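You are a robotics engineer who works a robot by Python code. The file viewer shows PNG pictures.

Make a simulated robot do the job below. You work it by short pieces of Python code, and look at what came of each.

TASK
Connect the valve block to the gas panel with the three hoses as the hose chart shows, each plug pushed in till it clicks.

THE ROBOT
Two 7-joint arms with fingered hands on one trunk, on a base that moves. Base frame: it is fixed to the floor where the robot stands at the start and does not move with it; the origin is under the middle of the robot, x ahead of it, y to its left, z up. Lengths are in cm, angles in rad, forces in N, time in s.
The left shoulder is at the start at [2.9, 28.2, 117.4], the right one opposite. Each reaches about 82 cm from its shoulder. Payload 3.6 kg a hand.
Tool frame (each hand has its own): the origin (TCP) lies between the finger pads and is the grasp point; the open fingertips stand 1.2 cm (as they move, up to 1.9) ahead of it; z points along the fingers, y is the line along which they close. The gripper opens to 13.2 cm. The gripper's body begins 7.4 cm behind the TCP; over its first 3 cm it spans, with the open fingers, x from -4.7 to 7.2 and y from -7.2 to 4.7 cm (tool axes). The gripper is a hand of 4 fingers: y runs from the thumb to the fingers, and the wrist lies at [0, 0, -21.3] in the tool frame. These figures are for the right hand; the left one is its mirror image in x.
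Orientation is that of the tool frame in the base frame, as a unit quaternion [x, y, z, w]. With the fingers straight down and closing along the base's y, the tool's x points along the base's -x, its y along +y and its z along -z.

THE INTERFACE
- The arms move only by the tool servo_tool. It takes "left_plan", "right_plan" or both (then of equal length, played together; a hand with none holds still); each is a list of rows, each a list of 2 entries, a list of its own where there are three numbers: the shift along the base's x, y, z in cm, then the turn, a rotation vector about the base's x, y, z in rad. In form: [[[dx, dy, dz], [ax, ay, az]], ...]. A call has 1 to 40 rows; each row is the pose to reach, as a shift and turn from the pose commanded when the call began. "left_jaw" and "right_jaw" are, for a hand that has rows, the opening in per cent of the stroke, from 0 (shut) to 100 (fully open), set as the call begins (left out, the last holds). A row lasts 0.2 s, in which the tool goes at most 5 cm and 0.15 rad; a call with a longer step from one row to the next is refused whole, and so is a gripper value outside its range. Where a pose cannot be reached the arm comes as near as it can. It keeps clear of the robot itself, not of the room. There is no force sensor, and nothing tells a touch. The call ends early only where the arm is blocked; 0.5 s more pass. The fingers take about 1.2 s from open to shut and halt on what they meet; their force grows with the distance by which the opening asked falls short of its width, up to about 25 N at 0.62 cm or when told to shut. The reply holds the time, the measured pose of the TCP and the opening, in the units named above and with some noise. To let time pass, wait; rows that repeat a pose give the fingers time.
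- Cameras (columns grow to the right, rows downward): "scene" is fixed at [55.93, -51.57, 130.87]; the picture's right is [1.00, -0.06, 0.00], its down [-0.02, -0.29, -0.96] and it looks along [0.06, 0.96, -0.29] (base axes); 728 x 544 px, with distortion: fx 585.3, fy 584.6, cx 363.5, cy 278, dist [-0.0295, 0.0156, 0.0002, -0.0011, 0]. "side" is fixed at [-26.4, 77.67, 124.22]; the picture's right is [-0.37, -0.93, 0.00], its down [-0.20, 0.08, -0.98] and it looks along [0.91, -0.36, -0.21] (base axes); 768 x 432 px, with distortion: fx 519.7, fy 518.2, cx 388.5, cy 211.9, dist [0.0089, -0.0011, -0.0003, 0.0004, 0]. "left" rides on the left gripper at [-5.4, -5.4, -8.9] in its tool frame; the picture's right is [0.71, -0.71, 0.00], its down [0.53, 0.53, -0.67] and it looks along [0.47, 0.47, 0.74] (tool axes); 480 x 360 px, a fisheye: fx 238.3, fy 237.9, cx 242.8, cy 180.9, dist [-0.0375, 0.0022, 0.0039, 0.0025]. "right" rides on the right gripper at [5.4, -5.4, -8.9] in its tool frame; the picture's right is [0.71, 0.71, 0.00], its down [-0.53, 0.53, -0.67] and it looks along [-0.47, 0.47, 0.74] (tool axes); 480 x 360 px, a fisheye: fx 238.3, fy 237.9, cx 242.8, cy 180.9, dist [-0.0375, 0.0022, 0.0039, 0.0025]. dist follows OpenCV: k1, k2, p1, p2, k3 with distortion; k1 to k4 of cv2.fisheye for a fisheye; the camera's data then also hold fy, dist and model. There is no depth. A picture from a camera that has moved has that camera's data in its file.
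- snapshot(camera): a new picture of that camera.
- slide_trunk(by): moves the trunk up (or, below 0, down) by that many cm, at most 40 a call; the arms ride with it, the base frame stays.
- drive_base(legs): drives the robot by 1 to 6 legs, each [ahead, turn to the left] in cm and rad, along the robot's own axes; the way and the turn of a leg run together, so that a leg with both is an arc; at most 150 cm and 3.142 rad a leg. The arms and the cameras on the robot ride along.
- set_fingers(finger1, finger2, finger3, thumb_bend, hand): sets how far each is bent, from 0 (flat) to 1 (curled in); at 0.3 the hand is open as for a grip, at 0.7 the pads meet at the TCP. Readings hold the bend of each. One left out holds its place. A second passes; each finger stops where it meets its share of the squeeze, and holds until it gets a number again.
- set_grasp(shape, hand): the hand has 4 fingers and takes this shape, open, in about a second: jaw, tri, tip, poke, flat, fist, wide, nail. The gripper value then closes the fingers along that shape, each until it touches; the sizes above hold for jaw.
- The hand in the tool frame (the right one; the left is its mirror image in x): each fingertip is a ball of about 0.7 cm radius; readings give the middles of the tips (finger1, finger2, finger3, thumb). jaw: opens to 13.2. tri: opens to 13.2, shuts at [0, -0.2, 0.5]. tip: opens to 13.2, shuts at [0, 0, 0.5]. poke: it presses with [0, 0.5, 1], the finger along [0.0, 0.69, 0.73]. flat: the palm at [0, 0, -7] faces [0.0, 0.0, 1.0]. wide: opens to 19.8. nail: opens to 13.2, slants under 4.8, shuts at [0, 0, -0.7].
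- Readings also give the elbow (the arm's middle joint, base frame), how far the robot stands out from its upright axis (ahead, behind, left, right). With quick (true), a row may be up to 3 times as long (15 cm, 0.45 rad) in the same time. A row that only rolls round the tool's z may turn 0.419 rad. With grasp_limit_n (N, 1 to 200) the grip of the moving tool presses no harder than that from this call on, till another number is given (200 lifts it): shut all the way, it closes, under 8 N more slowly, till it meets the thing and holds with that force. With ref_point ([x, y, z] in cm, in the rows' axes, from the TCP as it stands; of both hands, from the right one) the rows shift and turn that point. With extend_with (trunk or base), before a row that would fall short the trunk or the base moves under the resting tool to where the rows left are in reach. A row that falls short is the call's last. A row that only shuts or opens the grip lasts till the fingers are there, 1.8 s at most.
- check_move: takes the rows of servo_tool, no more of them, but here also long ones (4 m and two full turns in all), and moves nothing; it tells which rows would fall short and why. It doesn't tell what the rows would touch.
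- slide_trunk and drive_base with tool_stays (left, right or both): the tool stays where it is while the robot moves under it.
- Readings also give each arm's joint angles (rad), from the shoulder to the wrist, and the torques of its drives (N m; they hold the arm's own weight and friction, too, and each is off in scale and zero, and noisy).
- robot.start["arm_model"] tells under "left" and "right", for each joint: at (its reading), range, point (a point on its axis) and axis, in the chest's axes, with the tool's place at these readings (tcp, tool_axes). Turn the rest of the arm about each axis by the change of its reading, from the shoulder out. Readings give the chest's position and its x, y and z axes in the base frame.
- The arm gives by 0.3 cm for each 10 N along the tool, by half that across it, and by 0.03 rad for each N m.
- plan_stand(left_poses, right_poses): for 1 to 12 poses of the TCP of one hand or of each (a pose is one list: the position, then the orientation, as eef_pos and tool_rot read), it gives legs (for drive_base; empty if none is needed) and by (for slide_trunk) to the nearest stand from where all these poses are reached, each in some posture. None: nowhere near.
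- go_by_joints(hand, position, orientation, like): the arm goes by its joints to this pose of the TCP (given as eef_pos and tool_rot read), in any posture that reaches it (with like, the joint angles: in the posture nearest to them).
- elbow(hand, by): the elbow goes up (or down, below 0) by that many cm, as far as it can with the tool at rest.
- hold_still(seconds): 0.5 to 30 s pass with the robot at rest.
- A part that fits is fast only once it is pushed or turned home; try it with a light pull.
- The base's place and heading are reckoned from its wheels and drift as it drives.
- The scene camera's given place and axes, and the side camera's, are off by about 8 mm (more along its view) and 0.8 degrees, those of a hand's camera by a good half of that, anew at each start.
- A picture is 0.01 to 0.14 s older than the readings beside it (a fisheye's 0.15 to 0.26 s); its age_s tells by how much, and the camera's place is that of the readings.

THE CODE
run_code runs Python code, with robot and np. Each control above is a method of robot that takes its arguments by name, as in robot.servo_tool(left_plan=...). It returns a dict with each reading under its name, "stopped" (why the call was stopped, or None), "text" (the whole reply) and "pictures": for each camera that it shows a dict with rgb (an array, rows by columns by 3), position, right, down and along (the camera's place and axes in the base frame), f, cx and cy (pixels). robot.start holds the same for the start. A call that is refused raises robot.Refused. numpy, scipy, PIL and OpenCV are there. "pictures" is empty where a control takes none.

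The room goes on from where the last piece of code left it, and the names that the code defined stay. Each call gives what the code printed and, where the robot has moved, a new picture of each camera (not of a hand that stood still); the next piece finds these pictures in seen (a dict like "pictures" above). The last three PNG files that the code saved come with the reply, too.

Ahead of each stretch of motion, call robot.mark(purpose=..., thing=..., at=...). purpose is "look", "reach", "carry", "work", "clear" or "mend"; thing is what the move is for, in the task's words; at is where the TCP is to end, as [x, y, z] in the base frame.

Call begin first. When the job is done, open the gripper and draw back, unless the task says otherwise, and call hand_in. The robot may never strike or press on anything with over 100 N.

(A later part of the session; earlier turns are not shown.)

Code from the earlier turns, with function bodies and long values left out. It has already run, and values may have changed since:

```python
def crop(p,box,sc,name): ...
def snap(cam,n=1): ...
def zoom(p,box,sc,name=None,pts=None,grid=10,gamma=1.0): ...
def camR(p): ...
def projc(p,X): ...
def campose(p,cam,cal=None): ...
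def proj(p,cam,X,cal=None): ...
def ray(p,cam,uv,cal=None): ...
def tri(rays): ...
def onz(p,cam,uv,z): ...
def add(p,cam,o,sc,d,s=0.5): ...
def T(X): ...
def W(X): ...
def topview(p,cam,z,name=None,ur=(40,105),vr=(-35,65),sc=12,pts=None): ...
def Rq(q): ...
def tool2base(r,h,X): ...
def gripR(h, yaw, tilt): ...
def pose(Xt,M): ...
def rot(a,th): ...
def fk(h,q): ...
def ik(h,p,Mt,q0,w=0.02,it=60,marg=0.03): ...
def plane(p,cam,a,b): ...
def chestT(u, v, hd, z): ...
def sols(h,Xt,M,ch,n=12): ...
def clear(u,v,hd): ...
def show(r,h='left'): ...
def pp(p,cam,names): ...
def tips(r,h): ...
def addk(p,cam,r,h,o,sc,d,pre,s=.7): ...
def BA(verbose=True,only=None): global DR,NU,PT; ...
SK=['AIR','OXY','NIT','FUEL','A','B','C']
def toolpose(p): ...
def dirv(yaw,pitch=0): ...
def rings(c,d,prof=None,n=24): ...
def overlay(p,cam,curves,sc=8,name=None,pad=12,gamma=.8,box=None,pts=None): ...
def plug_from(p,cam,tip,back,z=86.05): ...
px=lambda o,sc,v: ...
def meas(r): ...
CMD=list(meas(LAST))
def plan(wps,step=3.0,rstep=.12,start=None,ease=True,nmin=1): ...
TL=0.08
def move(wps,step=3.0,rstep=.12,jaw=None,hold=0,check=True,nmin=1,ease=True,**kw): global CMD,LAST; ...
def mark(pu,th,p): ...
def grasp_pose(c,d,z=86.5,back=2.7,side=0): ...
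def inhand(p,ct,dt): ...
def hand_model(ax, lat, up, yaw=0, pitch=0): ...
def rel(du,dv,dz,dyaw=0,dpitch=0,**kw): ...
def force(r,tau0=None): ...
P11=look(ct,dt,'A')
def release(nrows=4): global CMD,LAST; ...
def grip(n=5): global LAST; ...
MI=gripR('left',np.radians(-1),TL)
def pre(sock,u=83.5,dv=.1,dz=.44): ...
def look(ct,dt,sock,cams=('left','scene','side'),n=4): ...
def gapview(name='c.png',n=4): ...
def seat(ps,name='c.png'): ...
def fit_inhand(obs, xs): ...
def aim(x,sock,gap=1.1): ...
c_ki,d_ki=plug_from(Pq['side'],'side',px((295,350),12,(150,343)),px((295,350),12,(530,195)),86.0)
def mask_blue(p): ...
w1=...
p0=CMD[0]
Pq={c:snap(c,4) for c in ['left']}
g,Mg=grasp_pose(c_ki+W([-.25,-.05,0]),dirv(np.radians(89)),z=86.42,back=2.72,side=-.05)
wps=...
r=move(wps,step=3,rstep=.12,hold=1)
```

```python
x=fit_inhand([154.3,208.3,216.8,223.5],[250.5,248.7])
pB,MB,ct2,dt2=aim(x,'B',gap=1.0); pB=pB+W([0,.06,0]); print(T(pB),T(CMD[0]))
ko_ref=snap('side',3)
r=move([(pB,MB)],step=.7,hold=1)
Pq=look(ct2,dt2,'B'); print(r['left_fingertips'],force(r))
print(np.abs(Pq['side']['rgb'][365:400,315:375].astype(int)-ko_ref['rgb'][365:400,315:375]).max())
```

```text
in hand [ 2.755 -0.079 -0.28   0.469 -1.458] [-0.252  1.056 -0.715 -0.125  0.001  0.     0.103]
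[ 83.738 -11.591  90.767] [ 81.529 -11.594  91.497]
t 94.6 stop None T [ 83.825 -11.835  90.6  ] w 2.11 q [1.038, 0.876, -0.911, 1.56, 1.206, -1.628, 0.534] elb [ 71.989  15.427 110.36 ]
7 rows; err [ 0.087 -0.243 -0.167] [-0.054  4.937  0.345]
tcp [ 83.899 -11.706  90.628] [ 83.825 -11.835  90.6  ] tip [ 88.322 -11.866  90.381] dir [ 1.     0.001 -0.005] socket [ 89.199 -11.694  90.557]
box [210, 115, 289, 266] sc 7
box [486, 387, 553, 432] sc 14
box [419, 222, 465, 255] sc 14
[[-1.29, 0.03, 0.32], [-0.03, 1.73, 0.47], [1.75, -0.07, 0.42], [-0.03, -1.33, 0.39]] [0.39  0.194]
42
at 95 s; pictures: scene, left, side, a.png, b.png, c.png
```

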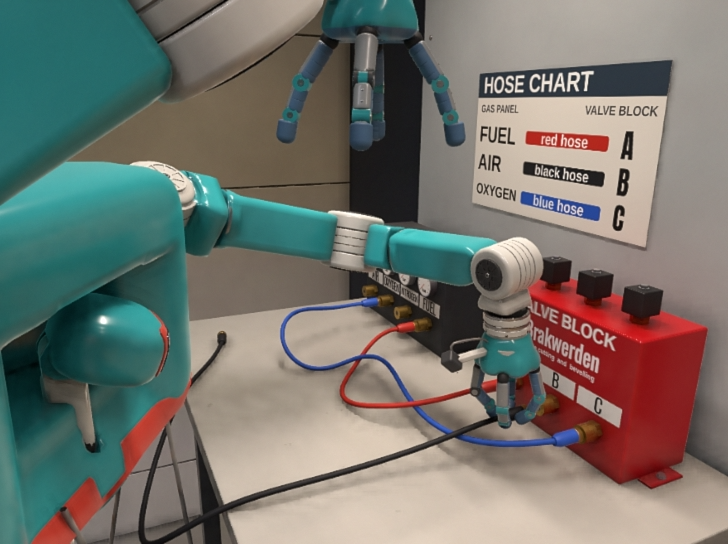

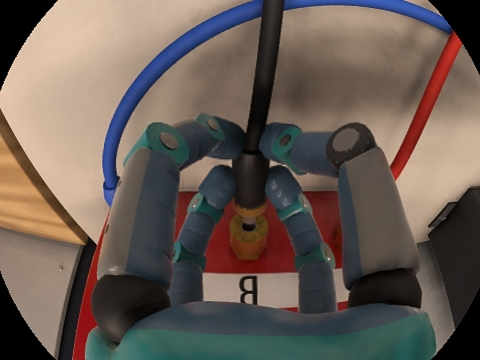

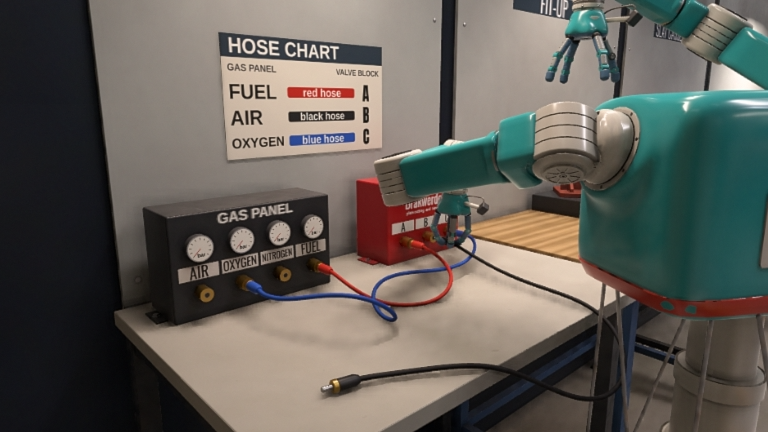

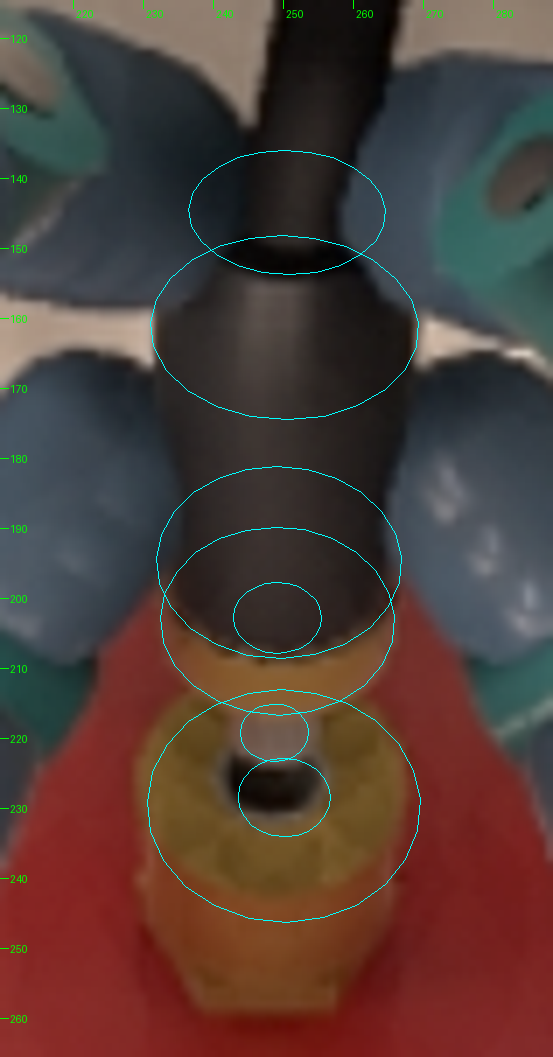

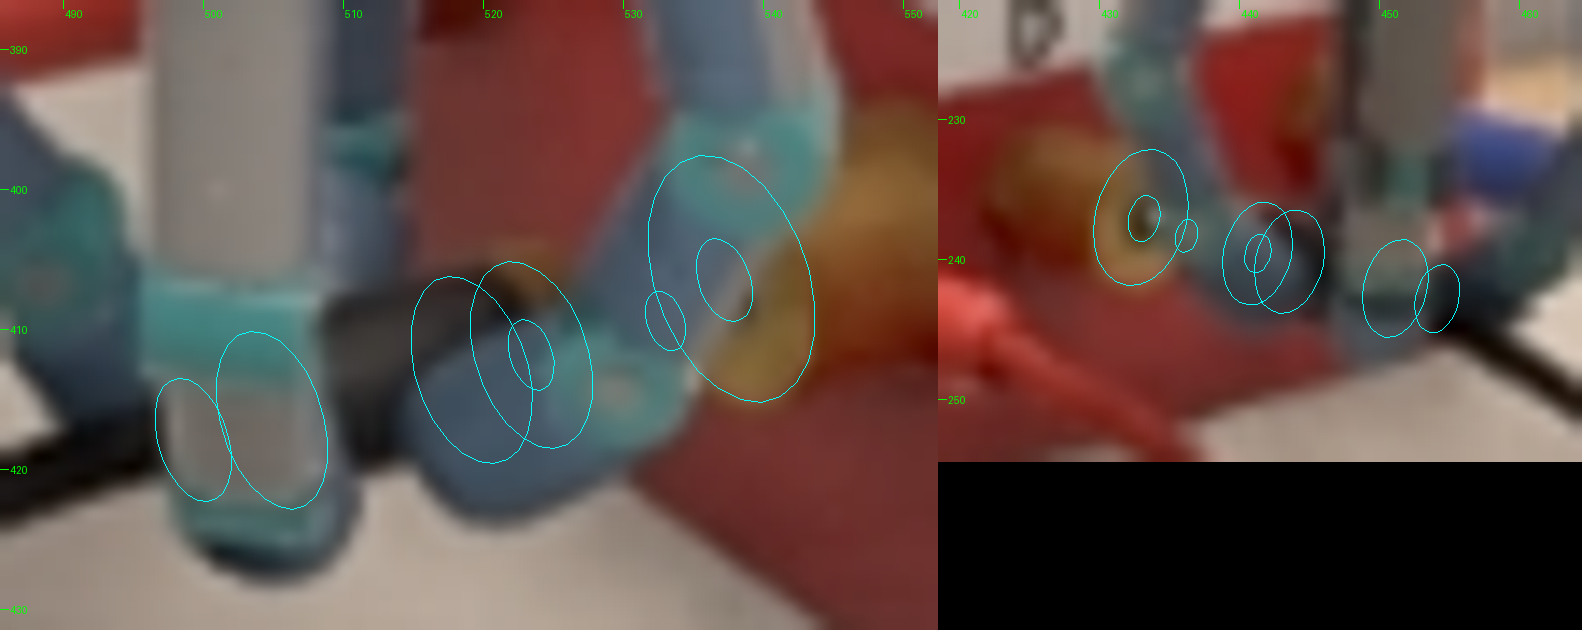

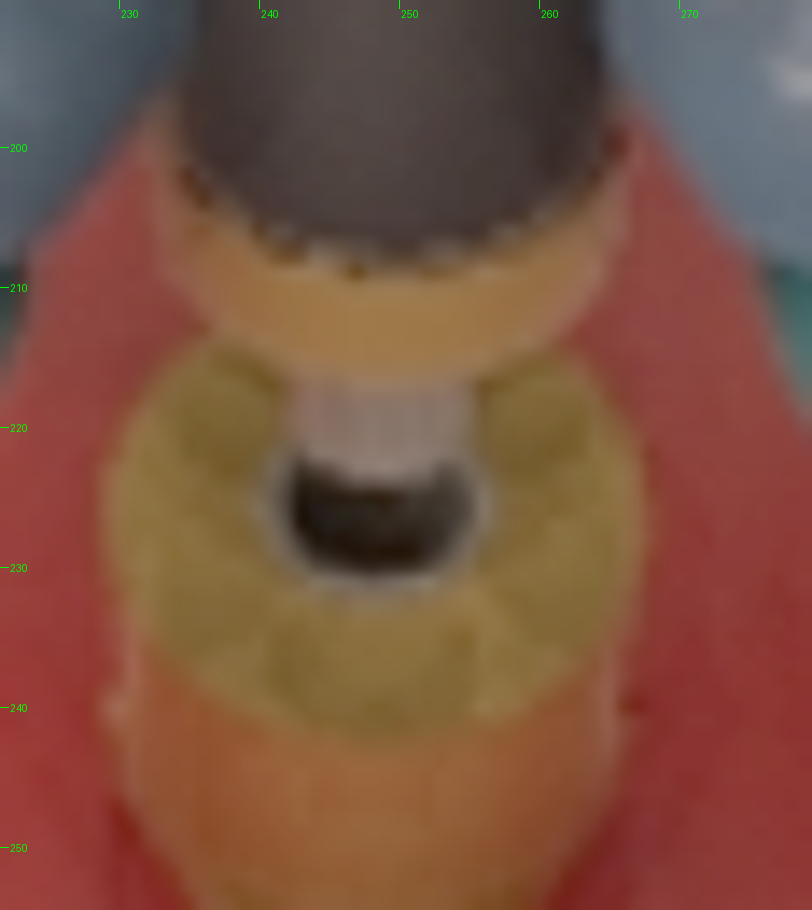

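```python
mark('work','push black hose plug into B',pre('B',86.3))
p0,Mc=CMD
r=move([(p0+W([3.85,0,0]),Mc)],step=.5,hold=1)
print(r['left_fingertips'],force(r)); p=gapview('a.png'); seat([P11['left'],p])
```

```text
t 96.9 stop None T [ 86.111 -11.879  90.66 ] w 2.1 q [1.07, 0.843, -0.913, 1.41, 1.222, -1.613, 0.421] elb [ 72.244  14.299 111.03 ]
11 rows; err [-1.477 -0.287 -0.107] [ 0.362 23.414 -5.17 ]
[[-1.41, -0.01, 0.47], [-0.03, 1.73, 0.47], [1.75, -0.07, 0.42], [-0.01, -1.42, 0.44]] [32.267 -2.952]
[(204, 26), (205, 24), (206, 25), (207, 52), (208, 74), (209, 68), (210, 56), (211, 52), (212, 49), (213, 47), (214, 46), (215, 47), (216, 34), (217, 9), (218, 9), (219, 10), (220, 11), (221, 14), (222, 27), (223, 47), (224, 53), (225, 51), (226, 51), (227, 51), (228, 49), (229, 49)]
at 97 s; pictures: scene, right, left, side, a.png, c.png
```

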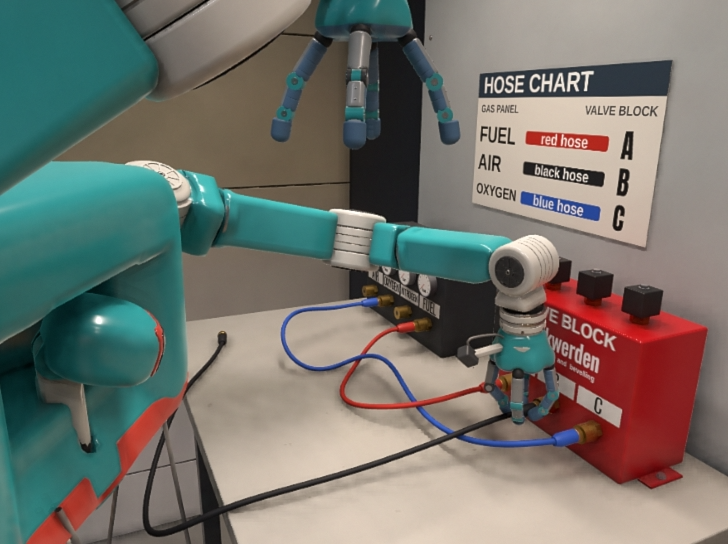

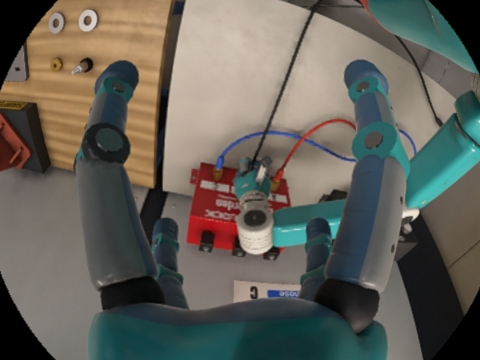

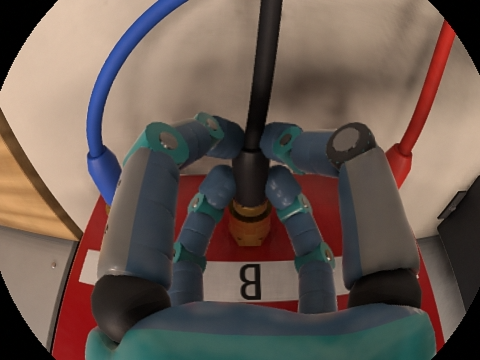

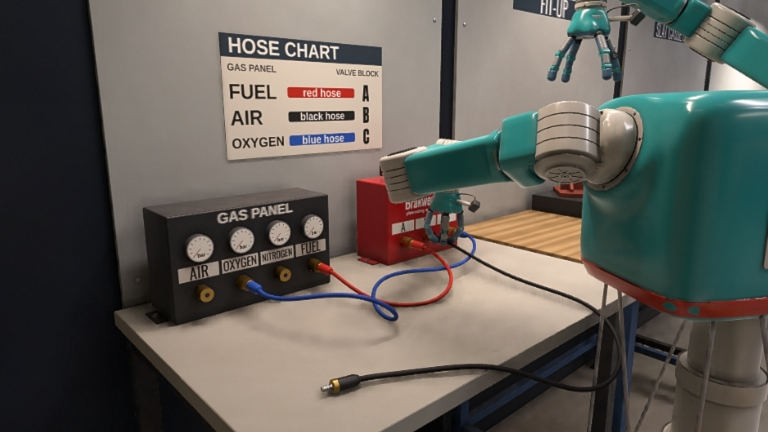

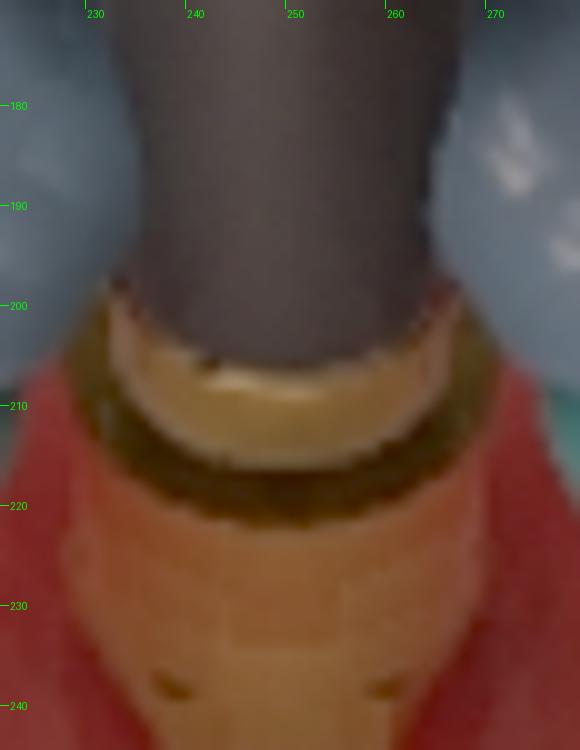

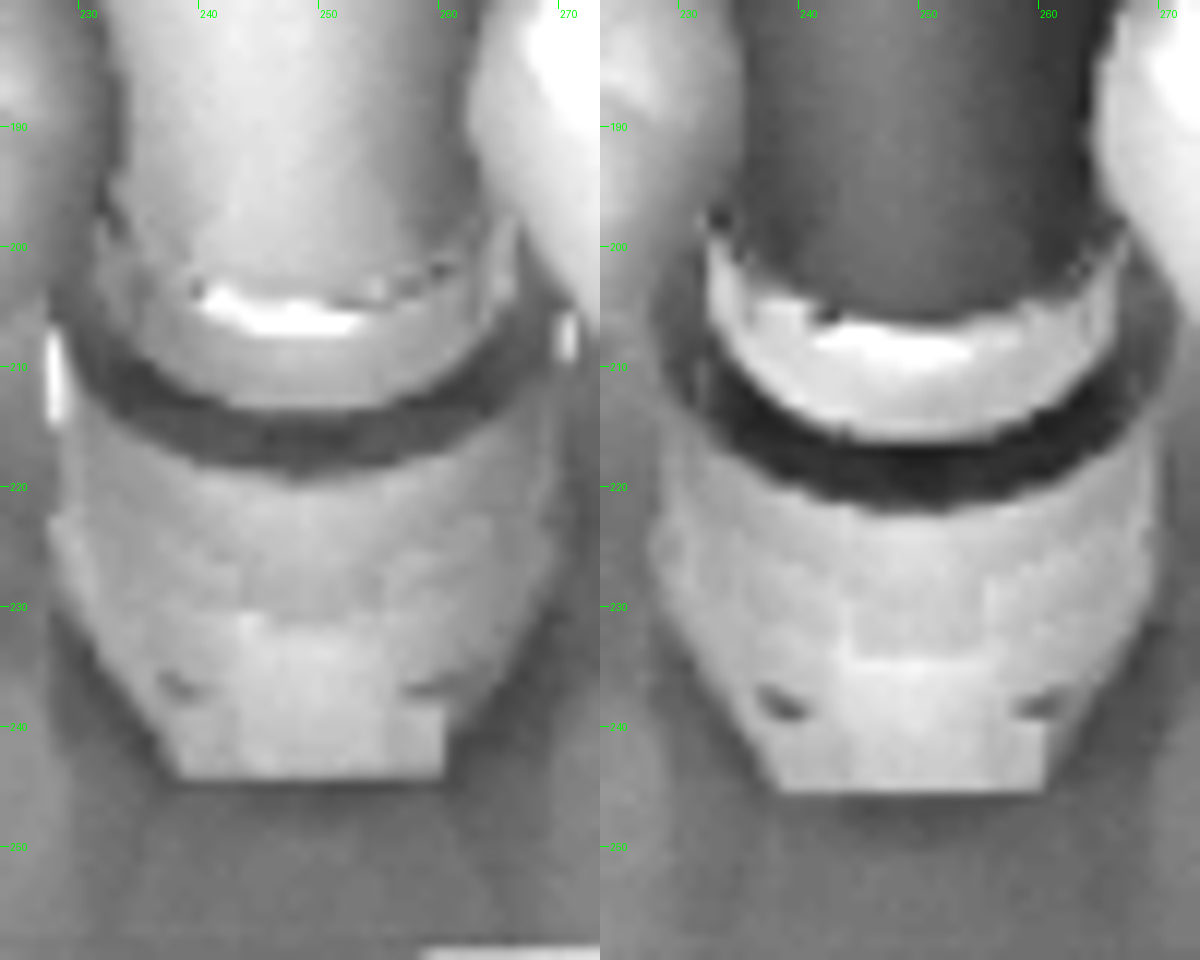

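```python
pushed=p
mark('work','light pull on black hose plug in B',CMD[0]+W([-2,0,0]))
r=rel(-2.1,0,0,step=.6,hold=1)
print(r['left_fingertips'],force(r)); p=gapview('a.png'); seat([pushed,p])
Pq={c:snap(c,5) for c in ['scene','side']}
zoom(Pq['side'],(310,355,400,405),12,'a.png',gamma=.8)
zoom(Pq['scene'],(195,320,245,375),12,'b.png',gamma=.7)
```

```text
t 98.4 stop None T [ 85.945 -11.636  90.69 ] w 2.09 q [1.054, 0.862, -0.906, 1.477, 1.199, -1.614, 0.468] elb [ 72.307  14.873 110.77 ]
7 rows; err [ 0.456 -0.045 -0.077] [-1.587  2.563  0.265]
[[-1.26, 0.0, 0.37], [-0.03, 1.73, 0.47], [1.75, -0.07, 0.42], [-0.01, -1.26, 0.29]] [-7.753  2.958]
[(204, 23), (205, 22), (206, 19), (207, 22), (208, 27), (209, 31), (210, 49), (211, 51), (212, 48), (213, 44), (214, 42), (215, 42), (216, 41), (217, 35), (218, 14), (219, 12), (220, 13), (221, 14), (222, 16), (223, 33), (224, 47), (225, 55), (226, 54), (227, 53), (228, 51), (229, 51)]
at 98 s; pictures: scene, right, side, c.png, a.png, b.png
```

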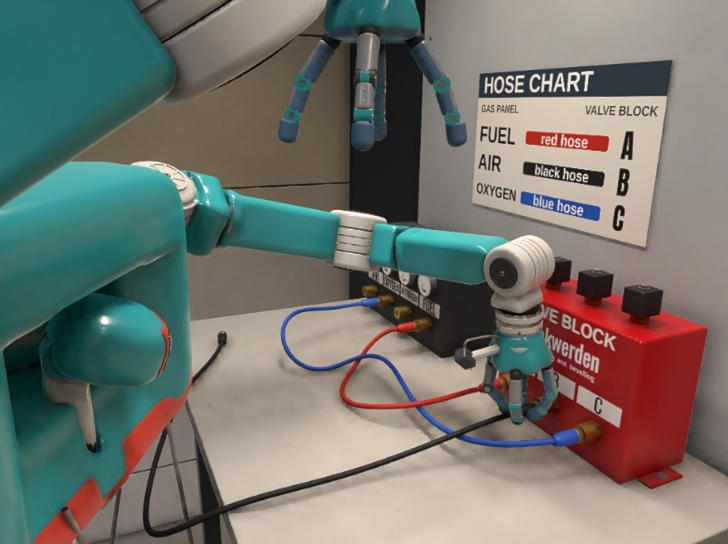

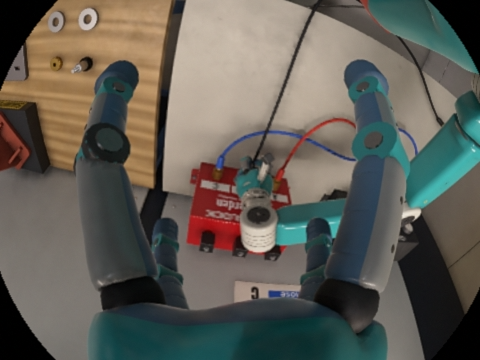

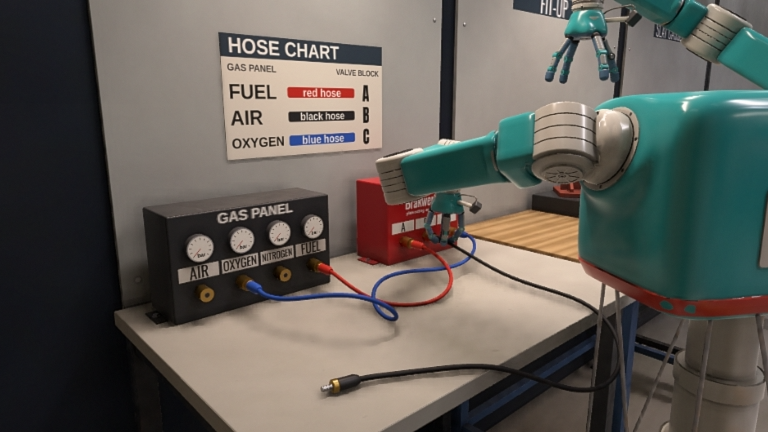

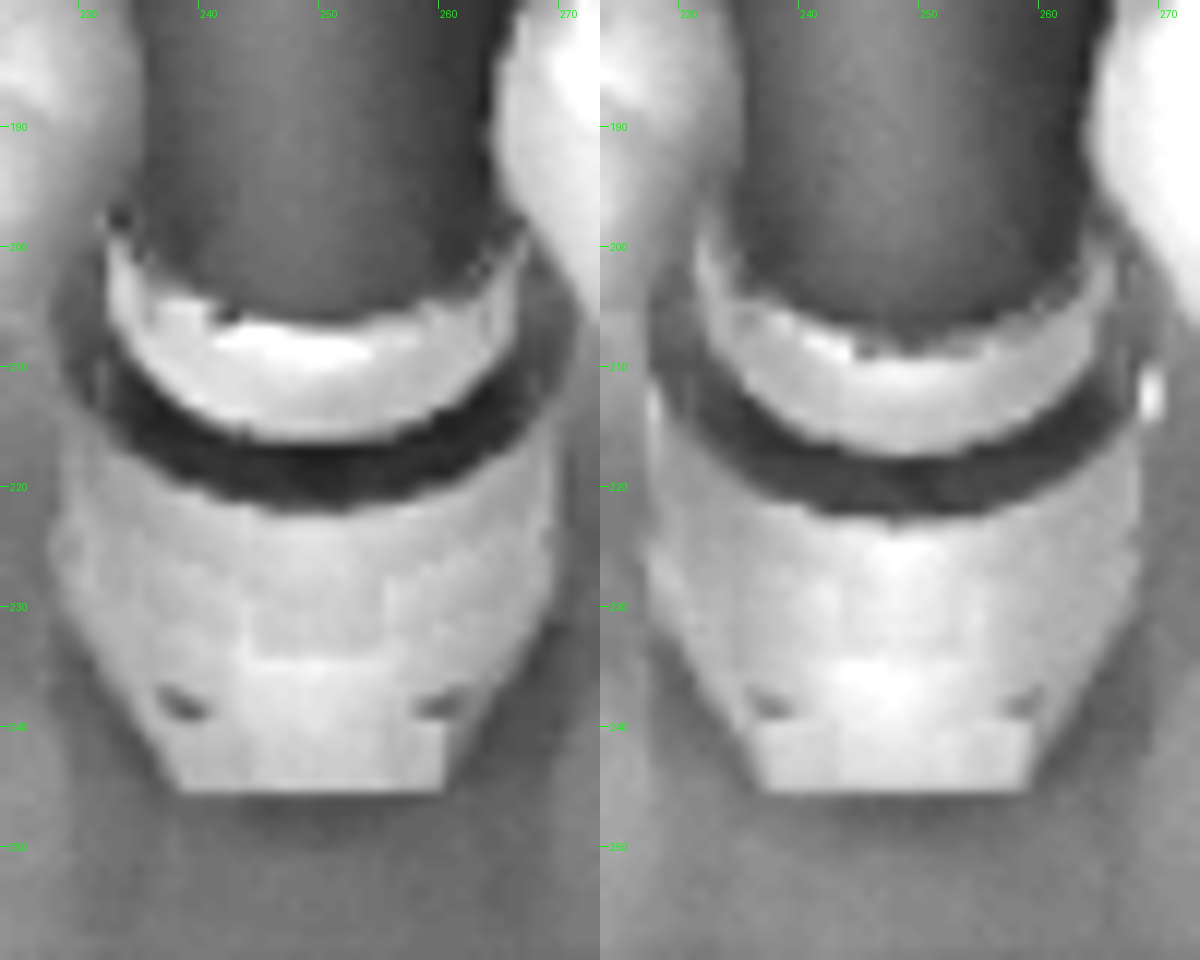

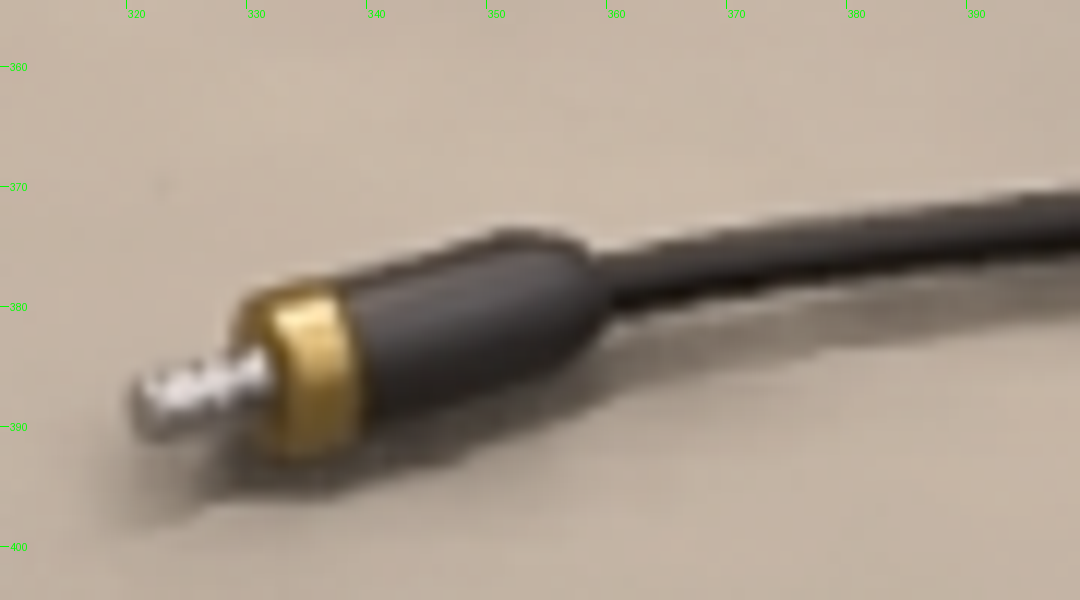

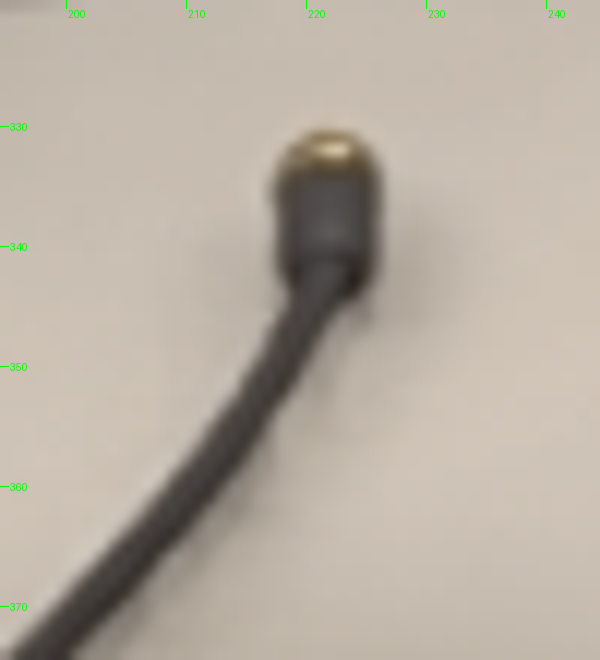

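```python
c_ko,d_ko=plug_from(Pq['side'],'side',px((310,355),12,(160,402)),px((310,355),12,(595,290)),86.0)
b_,e=tri([ray(Pq['side'],'side',px((310,355),12,(595,290))),ray(Pq['scene'],'scene',px((195,320),12,(325,280)))]); print(T(b_),e)
print(T(onz(Pq['scene'],'scene',px((195,320),12,(328,188)),86.0)))
g,Mg=grasp_pose(c_ko+W([-.15,-.05,0]),d_ko,z=86.42,back=2.72)
p0=CMD[0]+W([.25,0,0])
w1=[(p0+W([-1.2,0,3.6]),CMD[1]),(W([80,-4,97.5]),gripR('left',np.radians(8),TL)),(W([73,21,98]),gripR('left',np.radians(40),TL)),(W([63.5,39,96]),gripR('left',np.radians(70),TL)),(g+W([1.2,.3,6]),Mg),(g+[0,0,3.2],Mg)]
c=robot.check_move(left_plan=plan(w1+[(g,Mg)],3.5,.13))['text']; print(c)
if c.startswith('every'):
    mark('clear','black hose plug in B',CMD[0]+W([-2,0,5]))
    r=release(2)
    mark('reach','second black hose plug',g)
    r=move(w1,step=3.5,rstep=.13,hold=1)
    Pq={c:snap(c,4) for c in ['left']}
    overlay(Pq['left'],'left',rings(c_ko,d_ko),6,'a.png',box=[160,60,340,230],gamma=.6)
    print(T(toolpose(Pq['left'])[0]),r['left_fingertips'])
```

```text
len 5.349559086767086 yaw 74.59005355857056 collar [56.11  44.091 86.   ]
[55.122 40.177 85.948] [np.float64(0.0029827310053185756), np.float64(0.0029827310053337263)]
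[55.966 44.054 86.   ]
every row is in reach
left fingertips at the last pose, as now bent (base frame): [[38.6, 57.0, 86.0], [38.7, 59.2, 86.0], [36.3, 59.0, 86.0], [36.8, 56.9, 85.9]]
t 99.3 stop None T [ 85.78 -11.65  90.58] w 5.24 q [1.052, 0.862, -0.908, 1.475, 1.203, -1.614, 0.466] elb [ 71.978  15.079 110.76 ]
[[-3.3, -0.07, 0.49], [-0.02, 3.24, 0.49], [3.33, 0.12, 0.52], [0.03, -3.29, 0.43]]
t 104.6 stop None T [55.191 41.46  89.52 ] w 4.97 q [0.182, 2.431, -1.721, 2.272, 2.349, -0.103, 0.199] elb [ 50.007  34.11  138.86 ]
24 rows; err [-0.035  0.08  -0.1  ] [ 0.89   4.914 -0.012]
box [160, 60, 340, 230] sc 6
[55.115 41.445 89.675] [[-3.22, -0.04, 0.53], [0.01, 3.11, 0.5], [3.22, -0.04, 0.57], [0.03, -3.24, 0.52]]
at 105 s; pictures: scene, left, side, a.png
```

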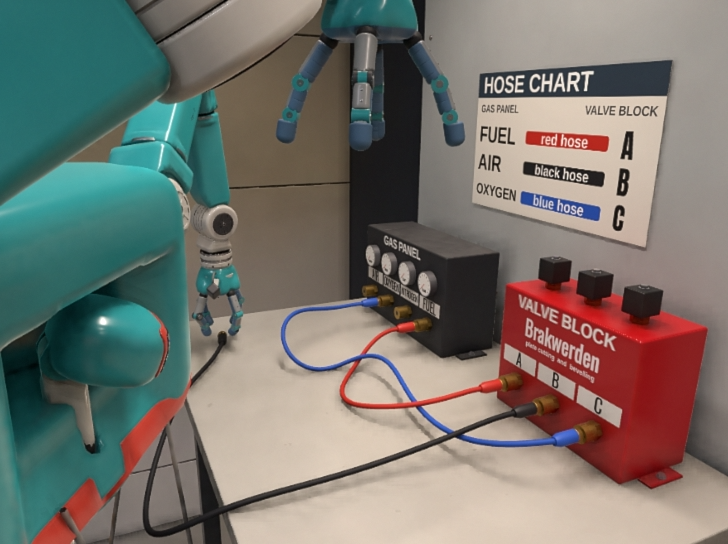

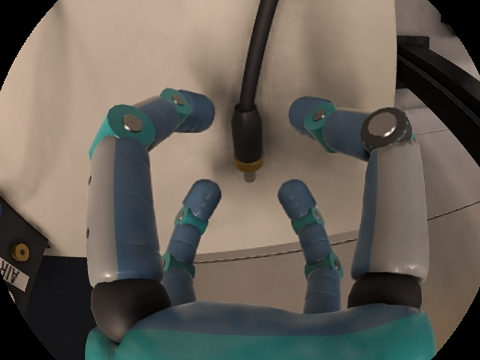

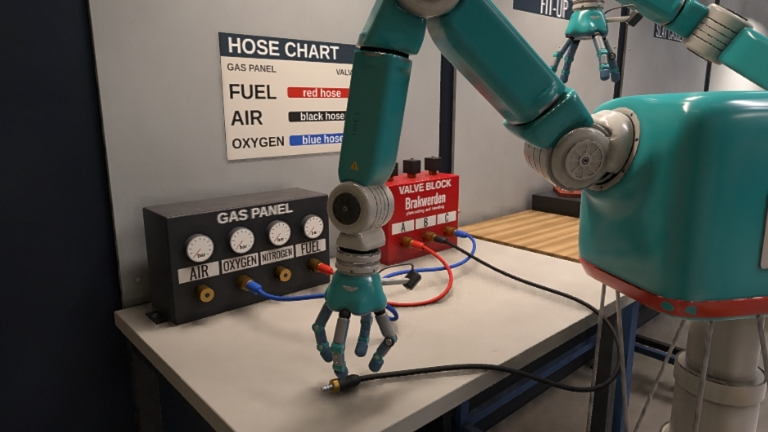

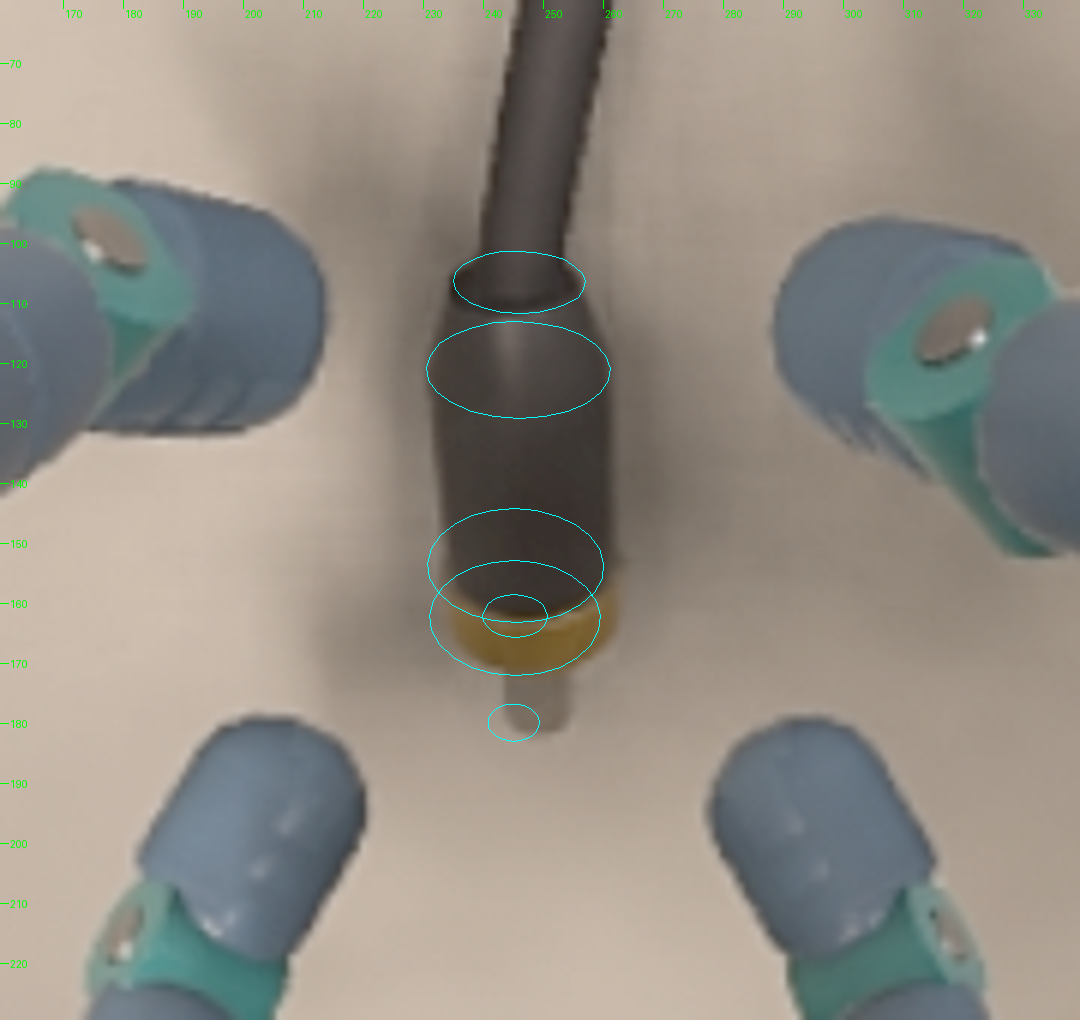

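```python
g=g+W([.14,0,0]); Mg=gripR('left',np.radians(77.6),TL)
r=move([(g+[0,0,1.8],Mg),(g,Mg)],step=1.3)
zoom(snap('left',2),(160,80,340,240),4,'b.png',gamma=.7)
r=grip(8)
zoom(snap('left',3),(180,90,320,240),6,'a.png',gamma=.6)
wps=[(g+W([.3,.6,3]),Mg),(W([63,46,93]),gripR('left',np.radians(55),TL)),(W([74,48.5,94]),gripR('left',np.radians(15),TL)),(pre('AIR',81.5)+[0,0,.5],MI)]
print(robot.check_move(left_plan=plan(wps+[(pre('AIR',87.6),MI)],2.5,.12))['text'])
```

```text
t 105.9 stop None T [55.365 41.236 86.5  ] w 4.97 q [0.009, 2.314, -1.595, 2.243, 2.368, 0.005, 0.288] elb [ 53.528  34.815 136.39 ]
5 rows; err [-0.002 -0.144  0.08 ] [2.775 5.906 2.61 ]
t 109.1 stop None T [55.352 41.23  86.47 ] w 1.97 q [0.005, 2.313, -1.593, 2.243, 2.368, 0.005, 0.288] elb [ 53.449  34.801 136.45 ]
[[-1.5, 0.07, 0.39], [-0.03, 1.82, 0.5], [1.61, 0.01, 0.41], [-0.03, -1.36, 0.36]] [0.66, 0.63, 0.65, 0.65]
every row is in reach
left fingertips at the last pose, as now bent (base frame): [[65.3, 73.1, 90.4], [67.6, 73.7, 90.5], [66.6, 75.9, 90.6], [64.8, 75.1, 90.4]]
at 109 s; pictures: scene, left, side, b.png, a.png
```

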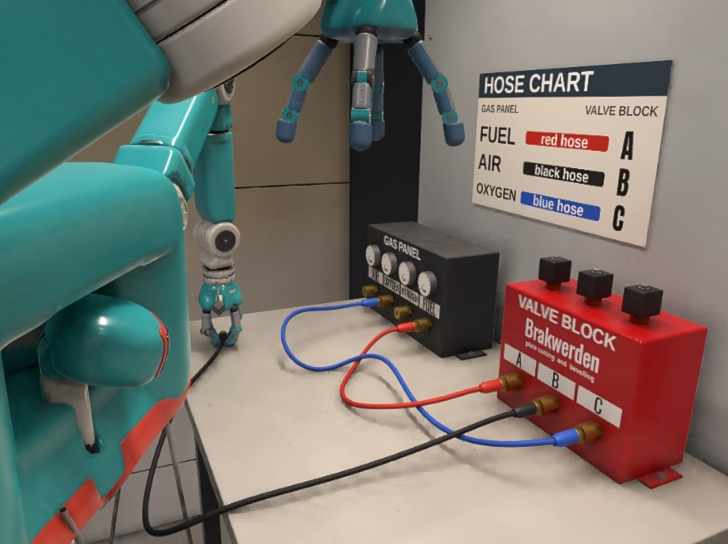

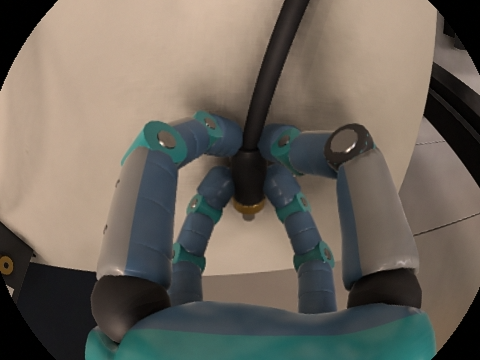

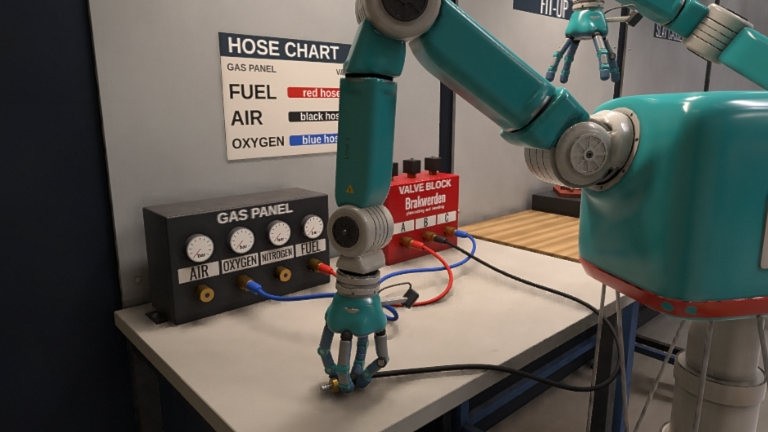

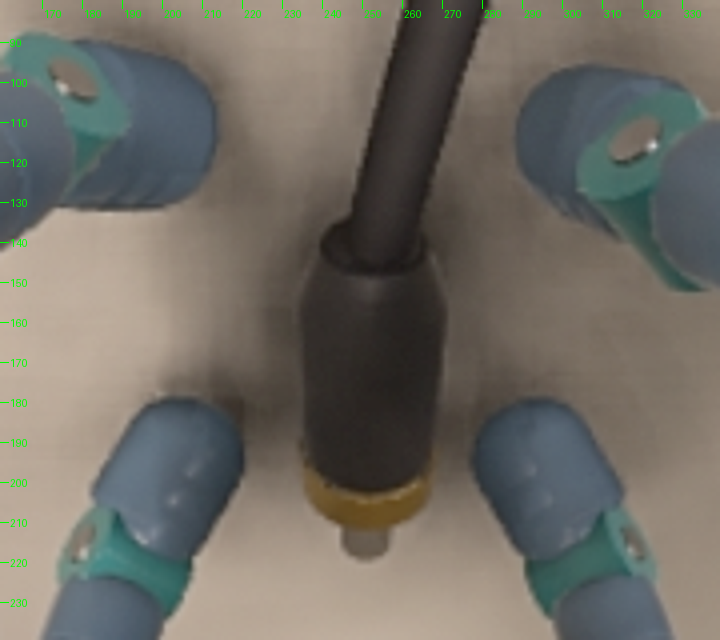

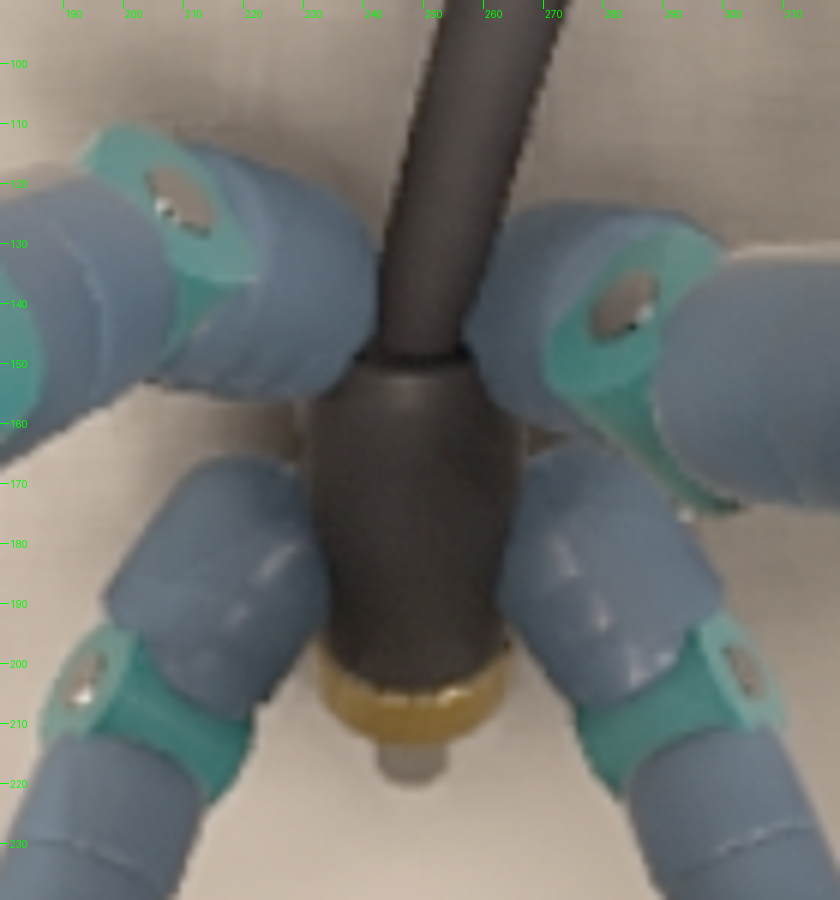

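```python
mark('carry','second black hose plug to AIR',pre('AIR'))
r=move(wps,step=2.3,rstep=.1,hold=1)
if r:
    p=snap('left',4); zoom(p,(215,135,285,250),9,'a.png',gamma=.55); print(r['left_fingertips'],force(r))
```

```text
t 113.0 stop None T [81.51  47.014 91.35 ] w 1.97 q [0.827, 1.983, -1.691, 1.271, 2.34, -0.899, -1.08] elb [ 56.32   38.539 127.37 ]
19 rows; err [ 0.064 -0.16  -0.121] [0.5   6.224 1.356]
[[-1.5, 0.07, 0.39], [-0.03, 1.82, 0.5], [1.61, 0.01, 0.41], [-0.05, -1.25, 0.45]] [-0.076  0.603]
at 113 s; pictures: scene, left, side, a.png
```

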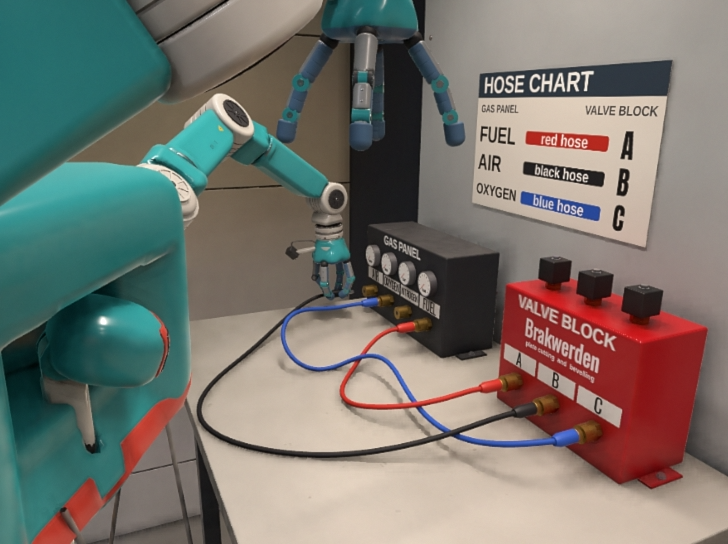

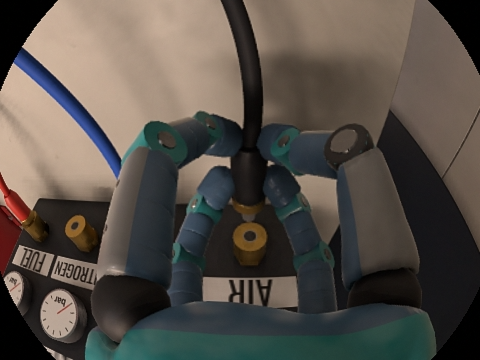

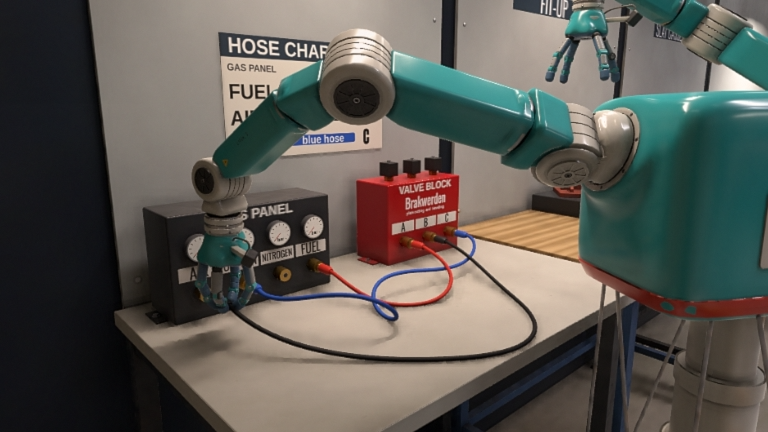

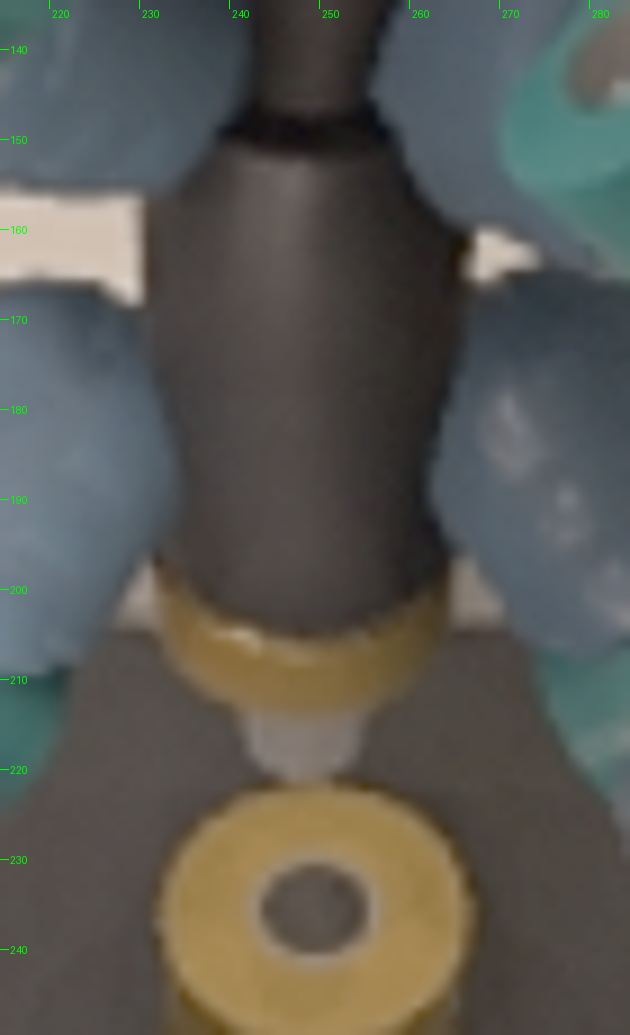

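```python
x=fit_inhand([151.7,205.5,214,221.3],[248.2,248.2])
pR,MR,ct2,dt2=aim(x,'AIR',gap=1.0); pR=pR+W([0,.1,0]); print(T(pR),T(CMD[0]))
r=move([(pR,MR)],step=.7,hold=1)
Pq=look(ct2,dt2,'AIR'); print(r['left_fingertips'],force(r))
```

```text
in hand [ 2.76  -0.127 -0.457  1.128 -1.432] [-0.427  1.215 -0.414 -0.447 -0.     0.003  0.204]
[83.649 47.296 90.919] [81.446 47.174 91.471]
t 114.6 stop None T [83.703 47.207 90.87 ] w 1.97 q [0.826, 1.922, -1.686, 1.182, 2.37, -0.901, -1.117] elb [ 57.74   38.313 125.93 ]
7 rows; err [ 0.054 -0.089 -0.049] [-1.23   4.074 -2.643]
tcp [83.68  47.253 90.956] [83.703 47.207 90.87 ] tip [88.157 47.034 90.507] dir [ 1.    -0.003 -0.004] socket [89.116 47.074 90.531]
box [209, 113, 287, 262] sc 7
box [325, 275, 376, 307] sc 14
box [189, 277, 237, 318] sc 14
[[-1.5, 0.07, 0.39], [-0.03, 1.82, 0.5], [1.61, 0.01, 0.41], [-0.05, -1.25, 0.45]] [0.035 0.2  ]
at 115 s; pictures: scene, left, side, a.png, b.png, c.png
```

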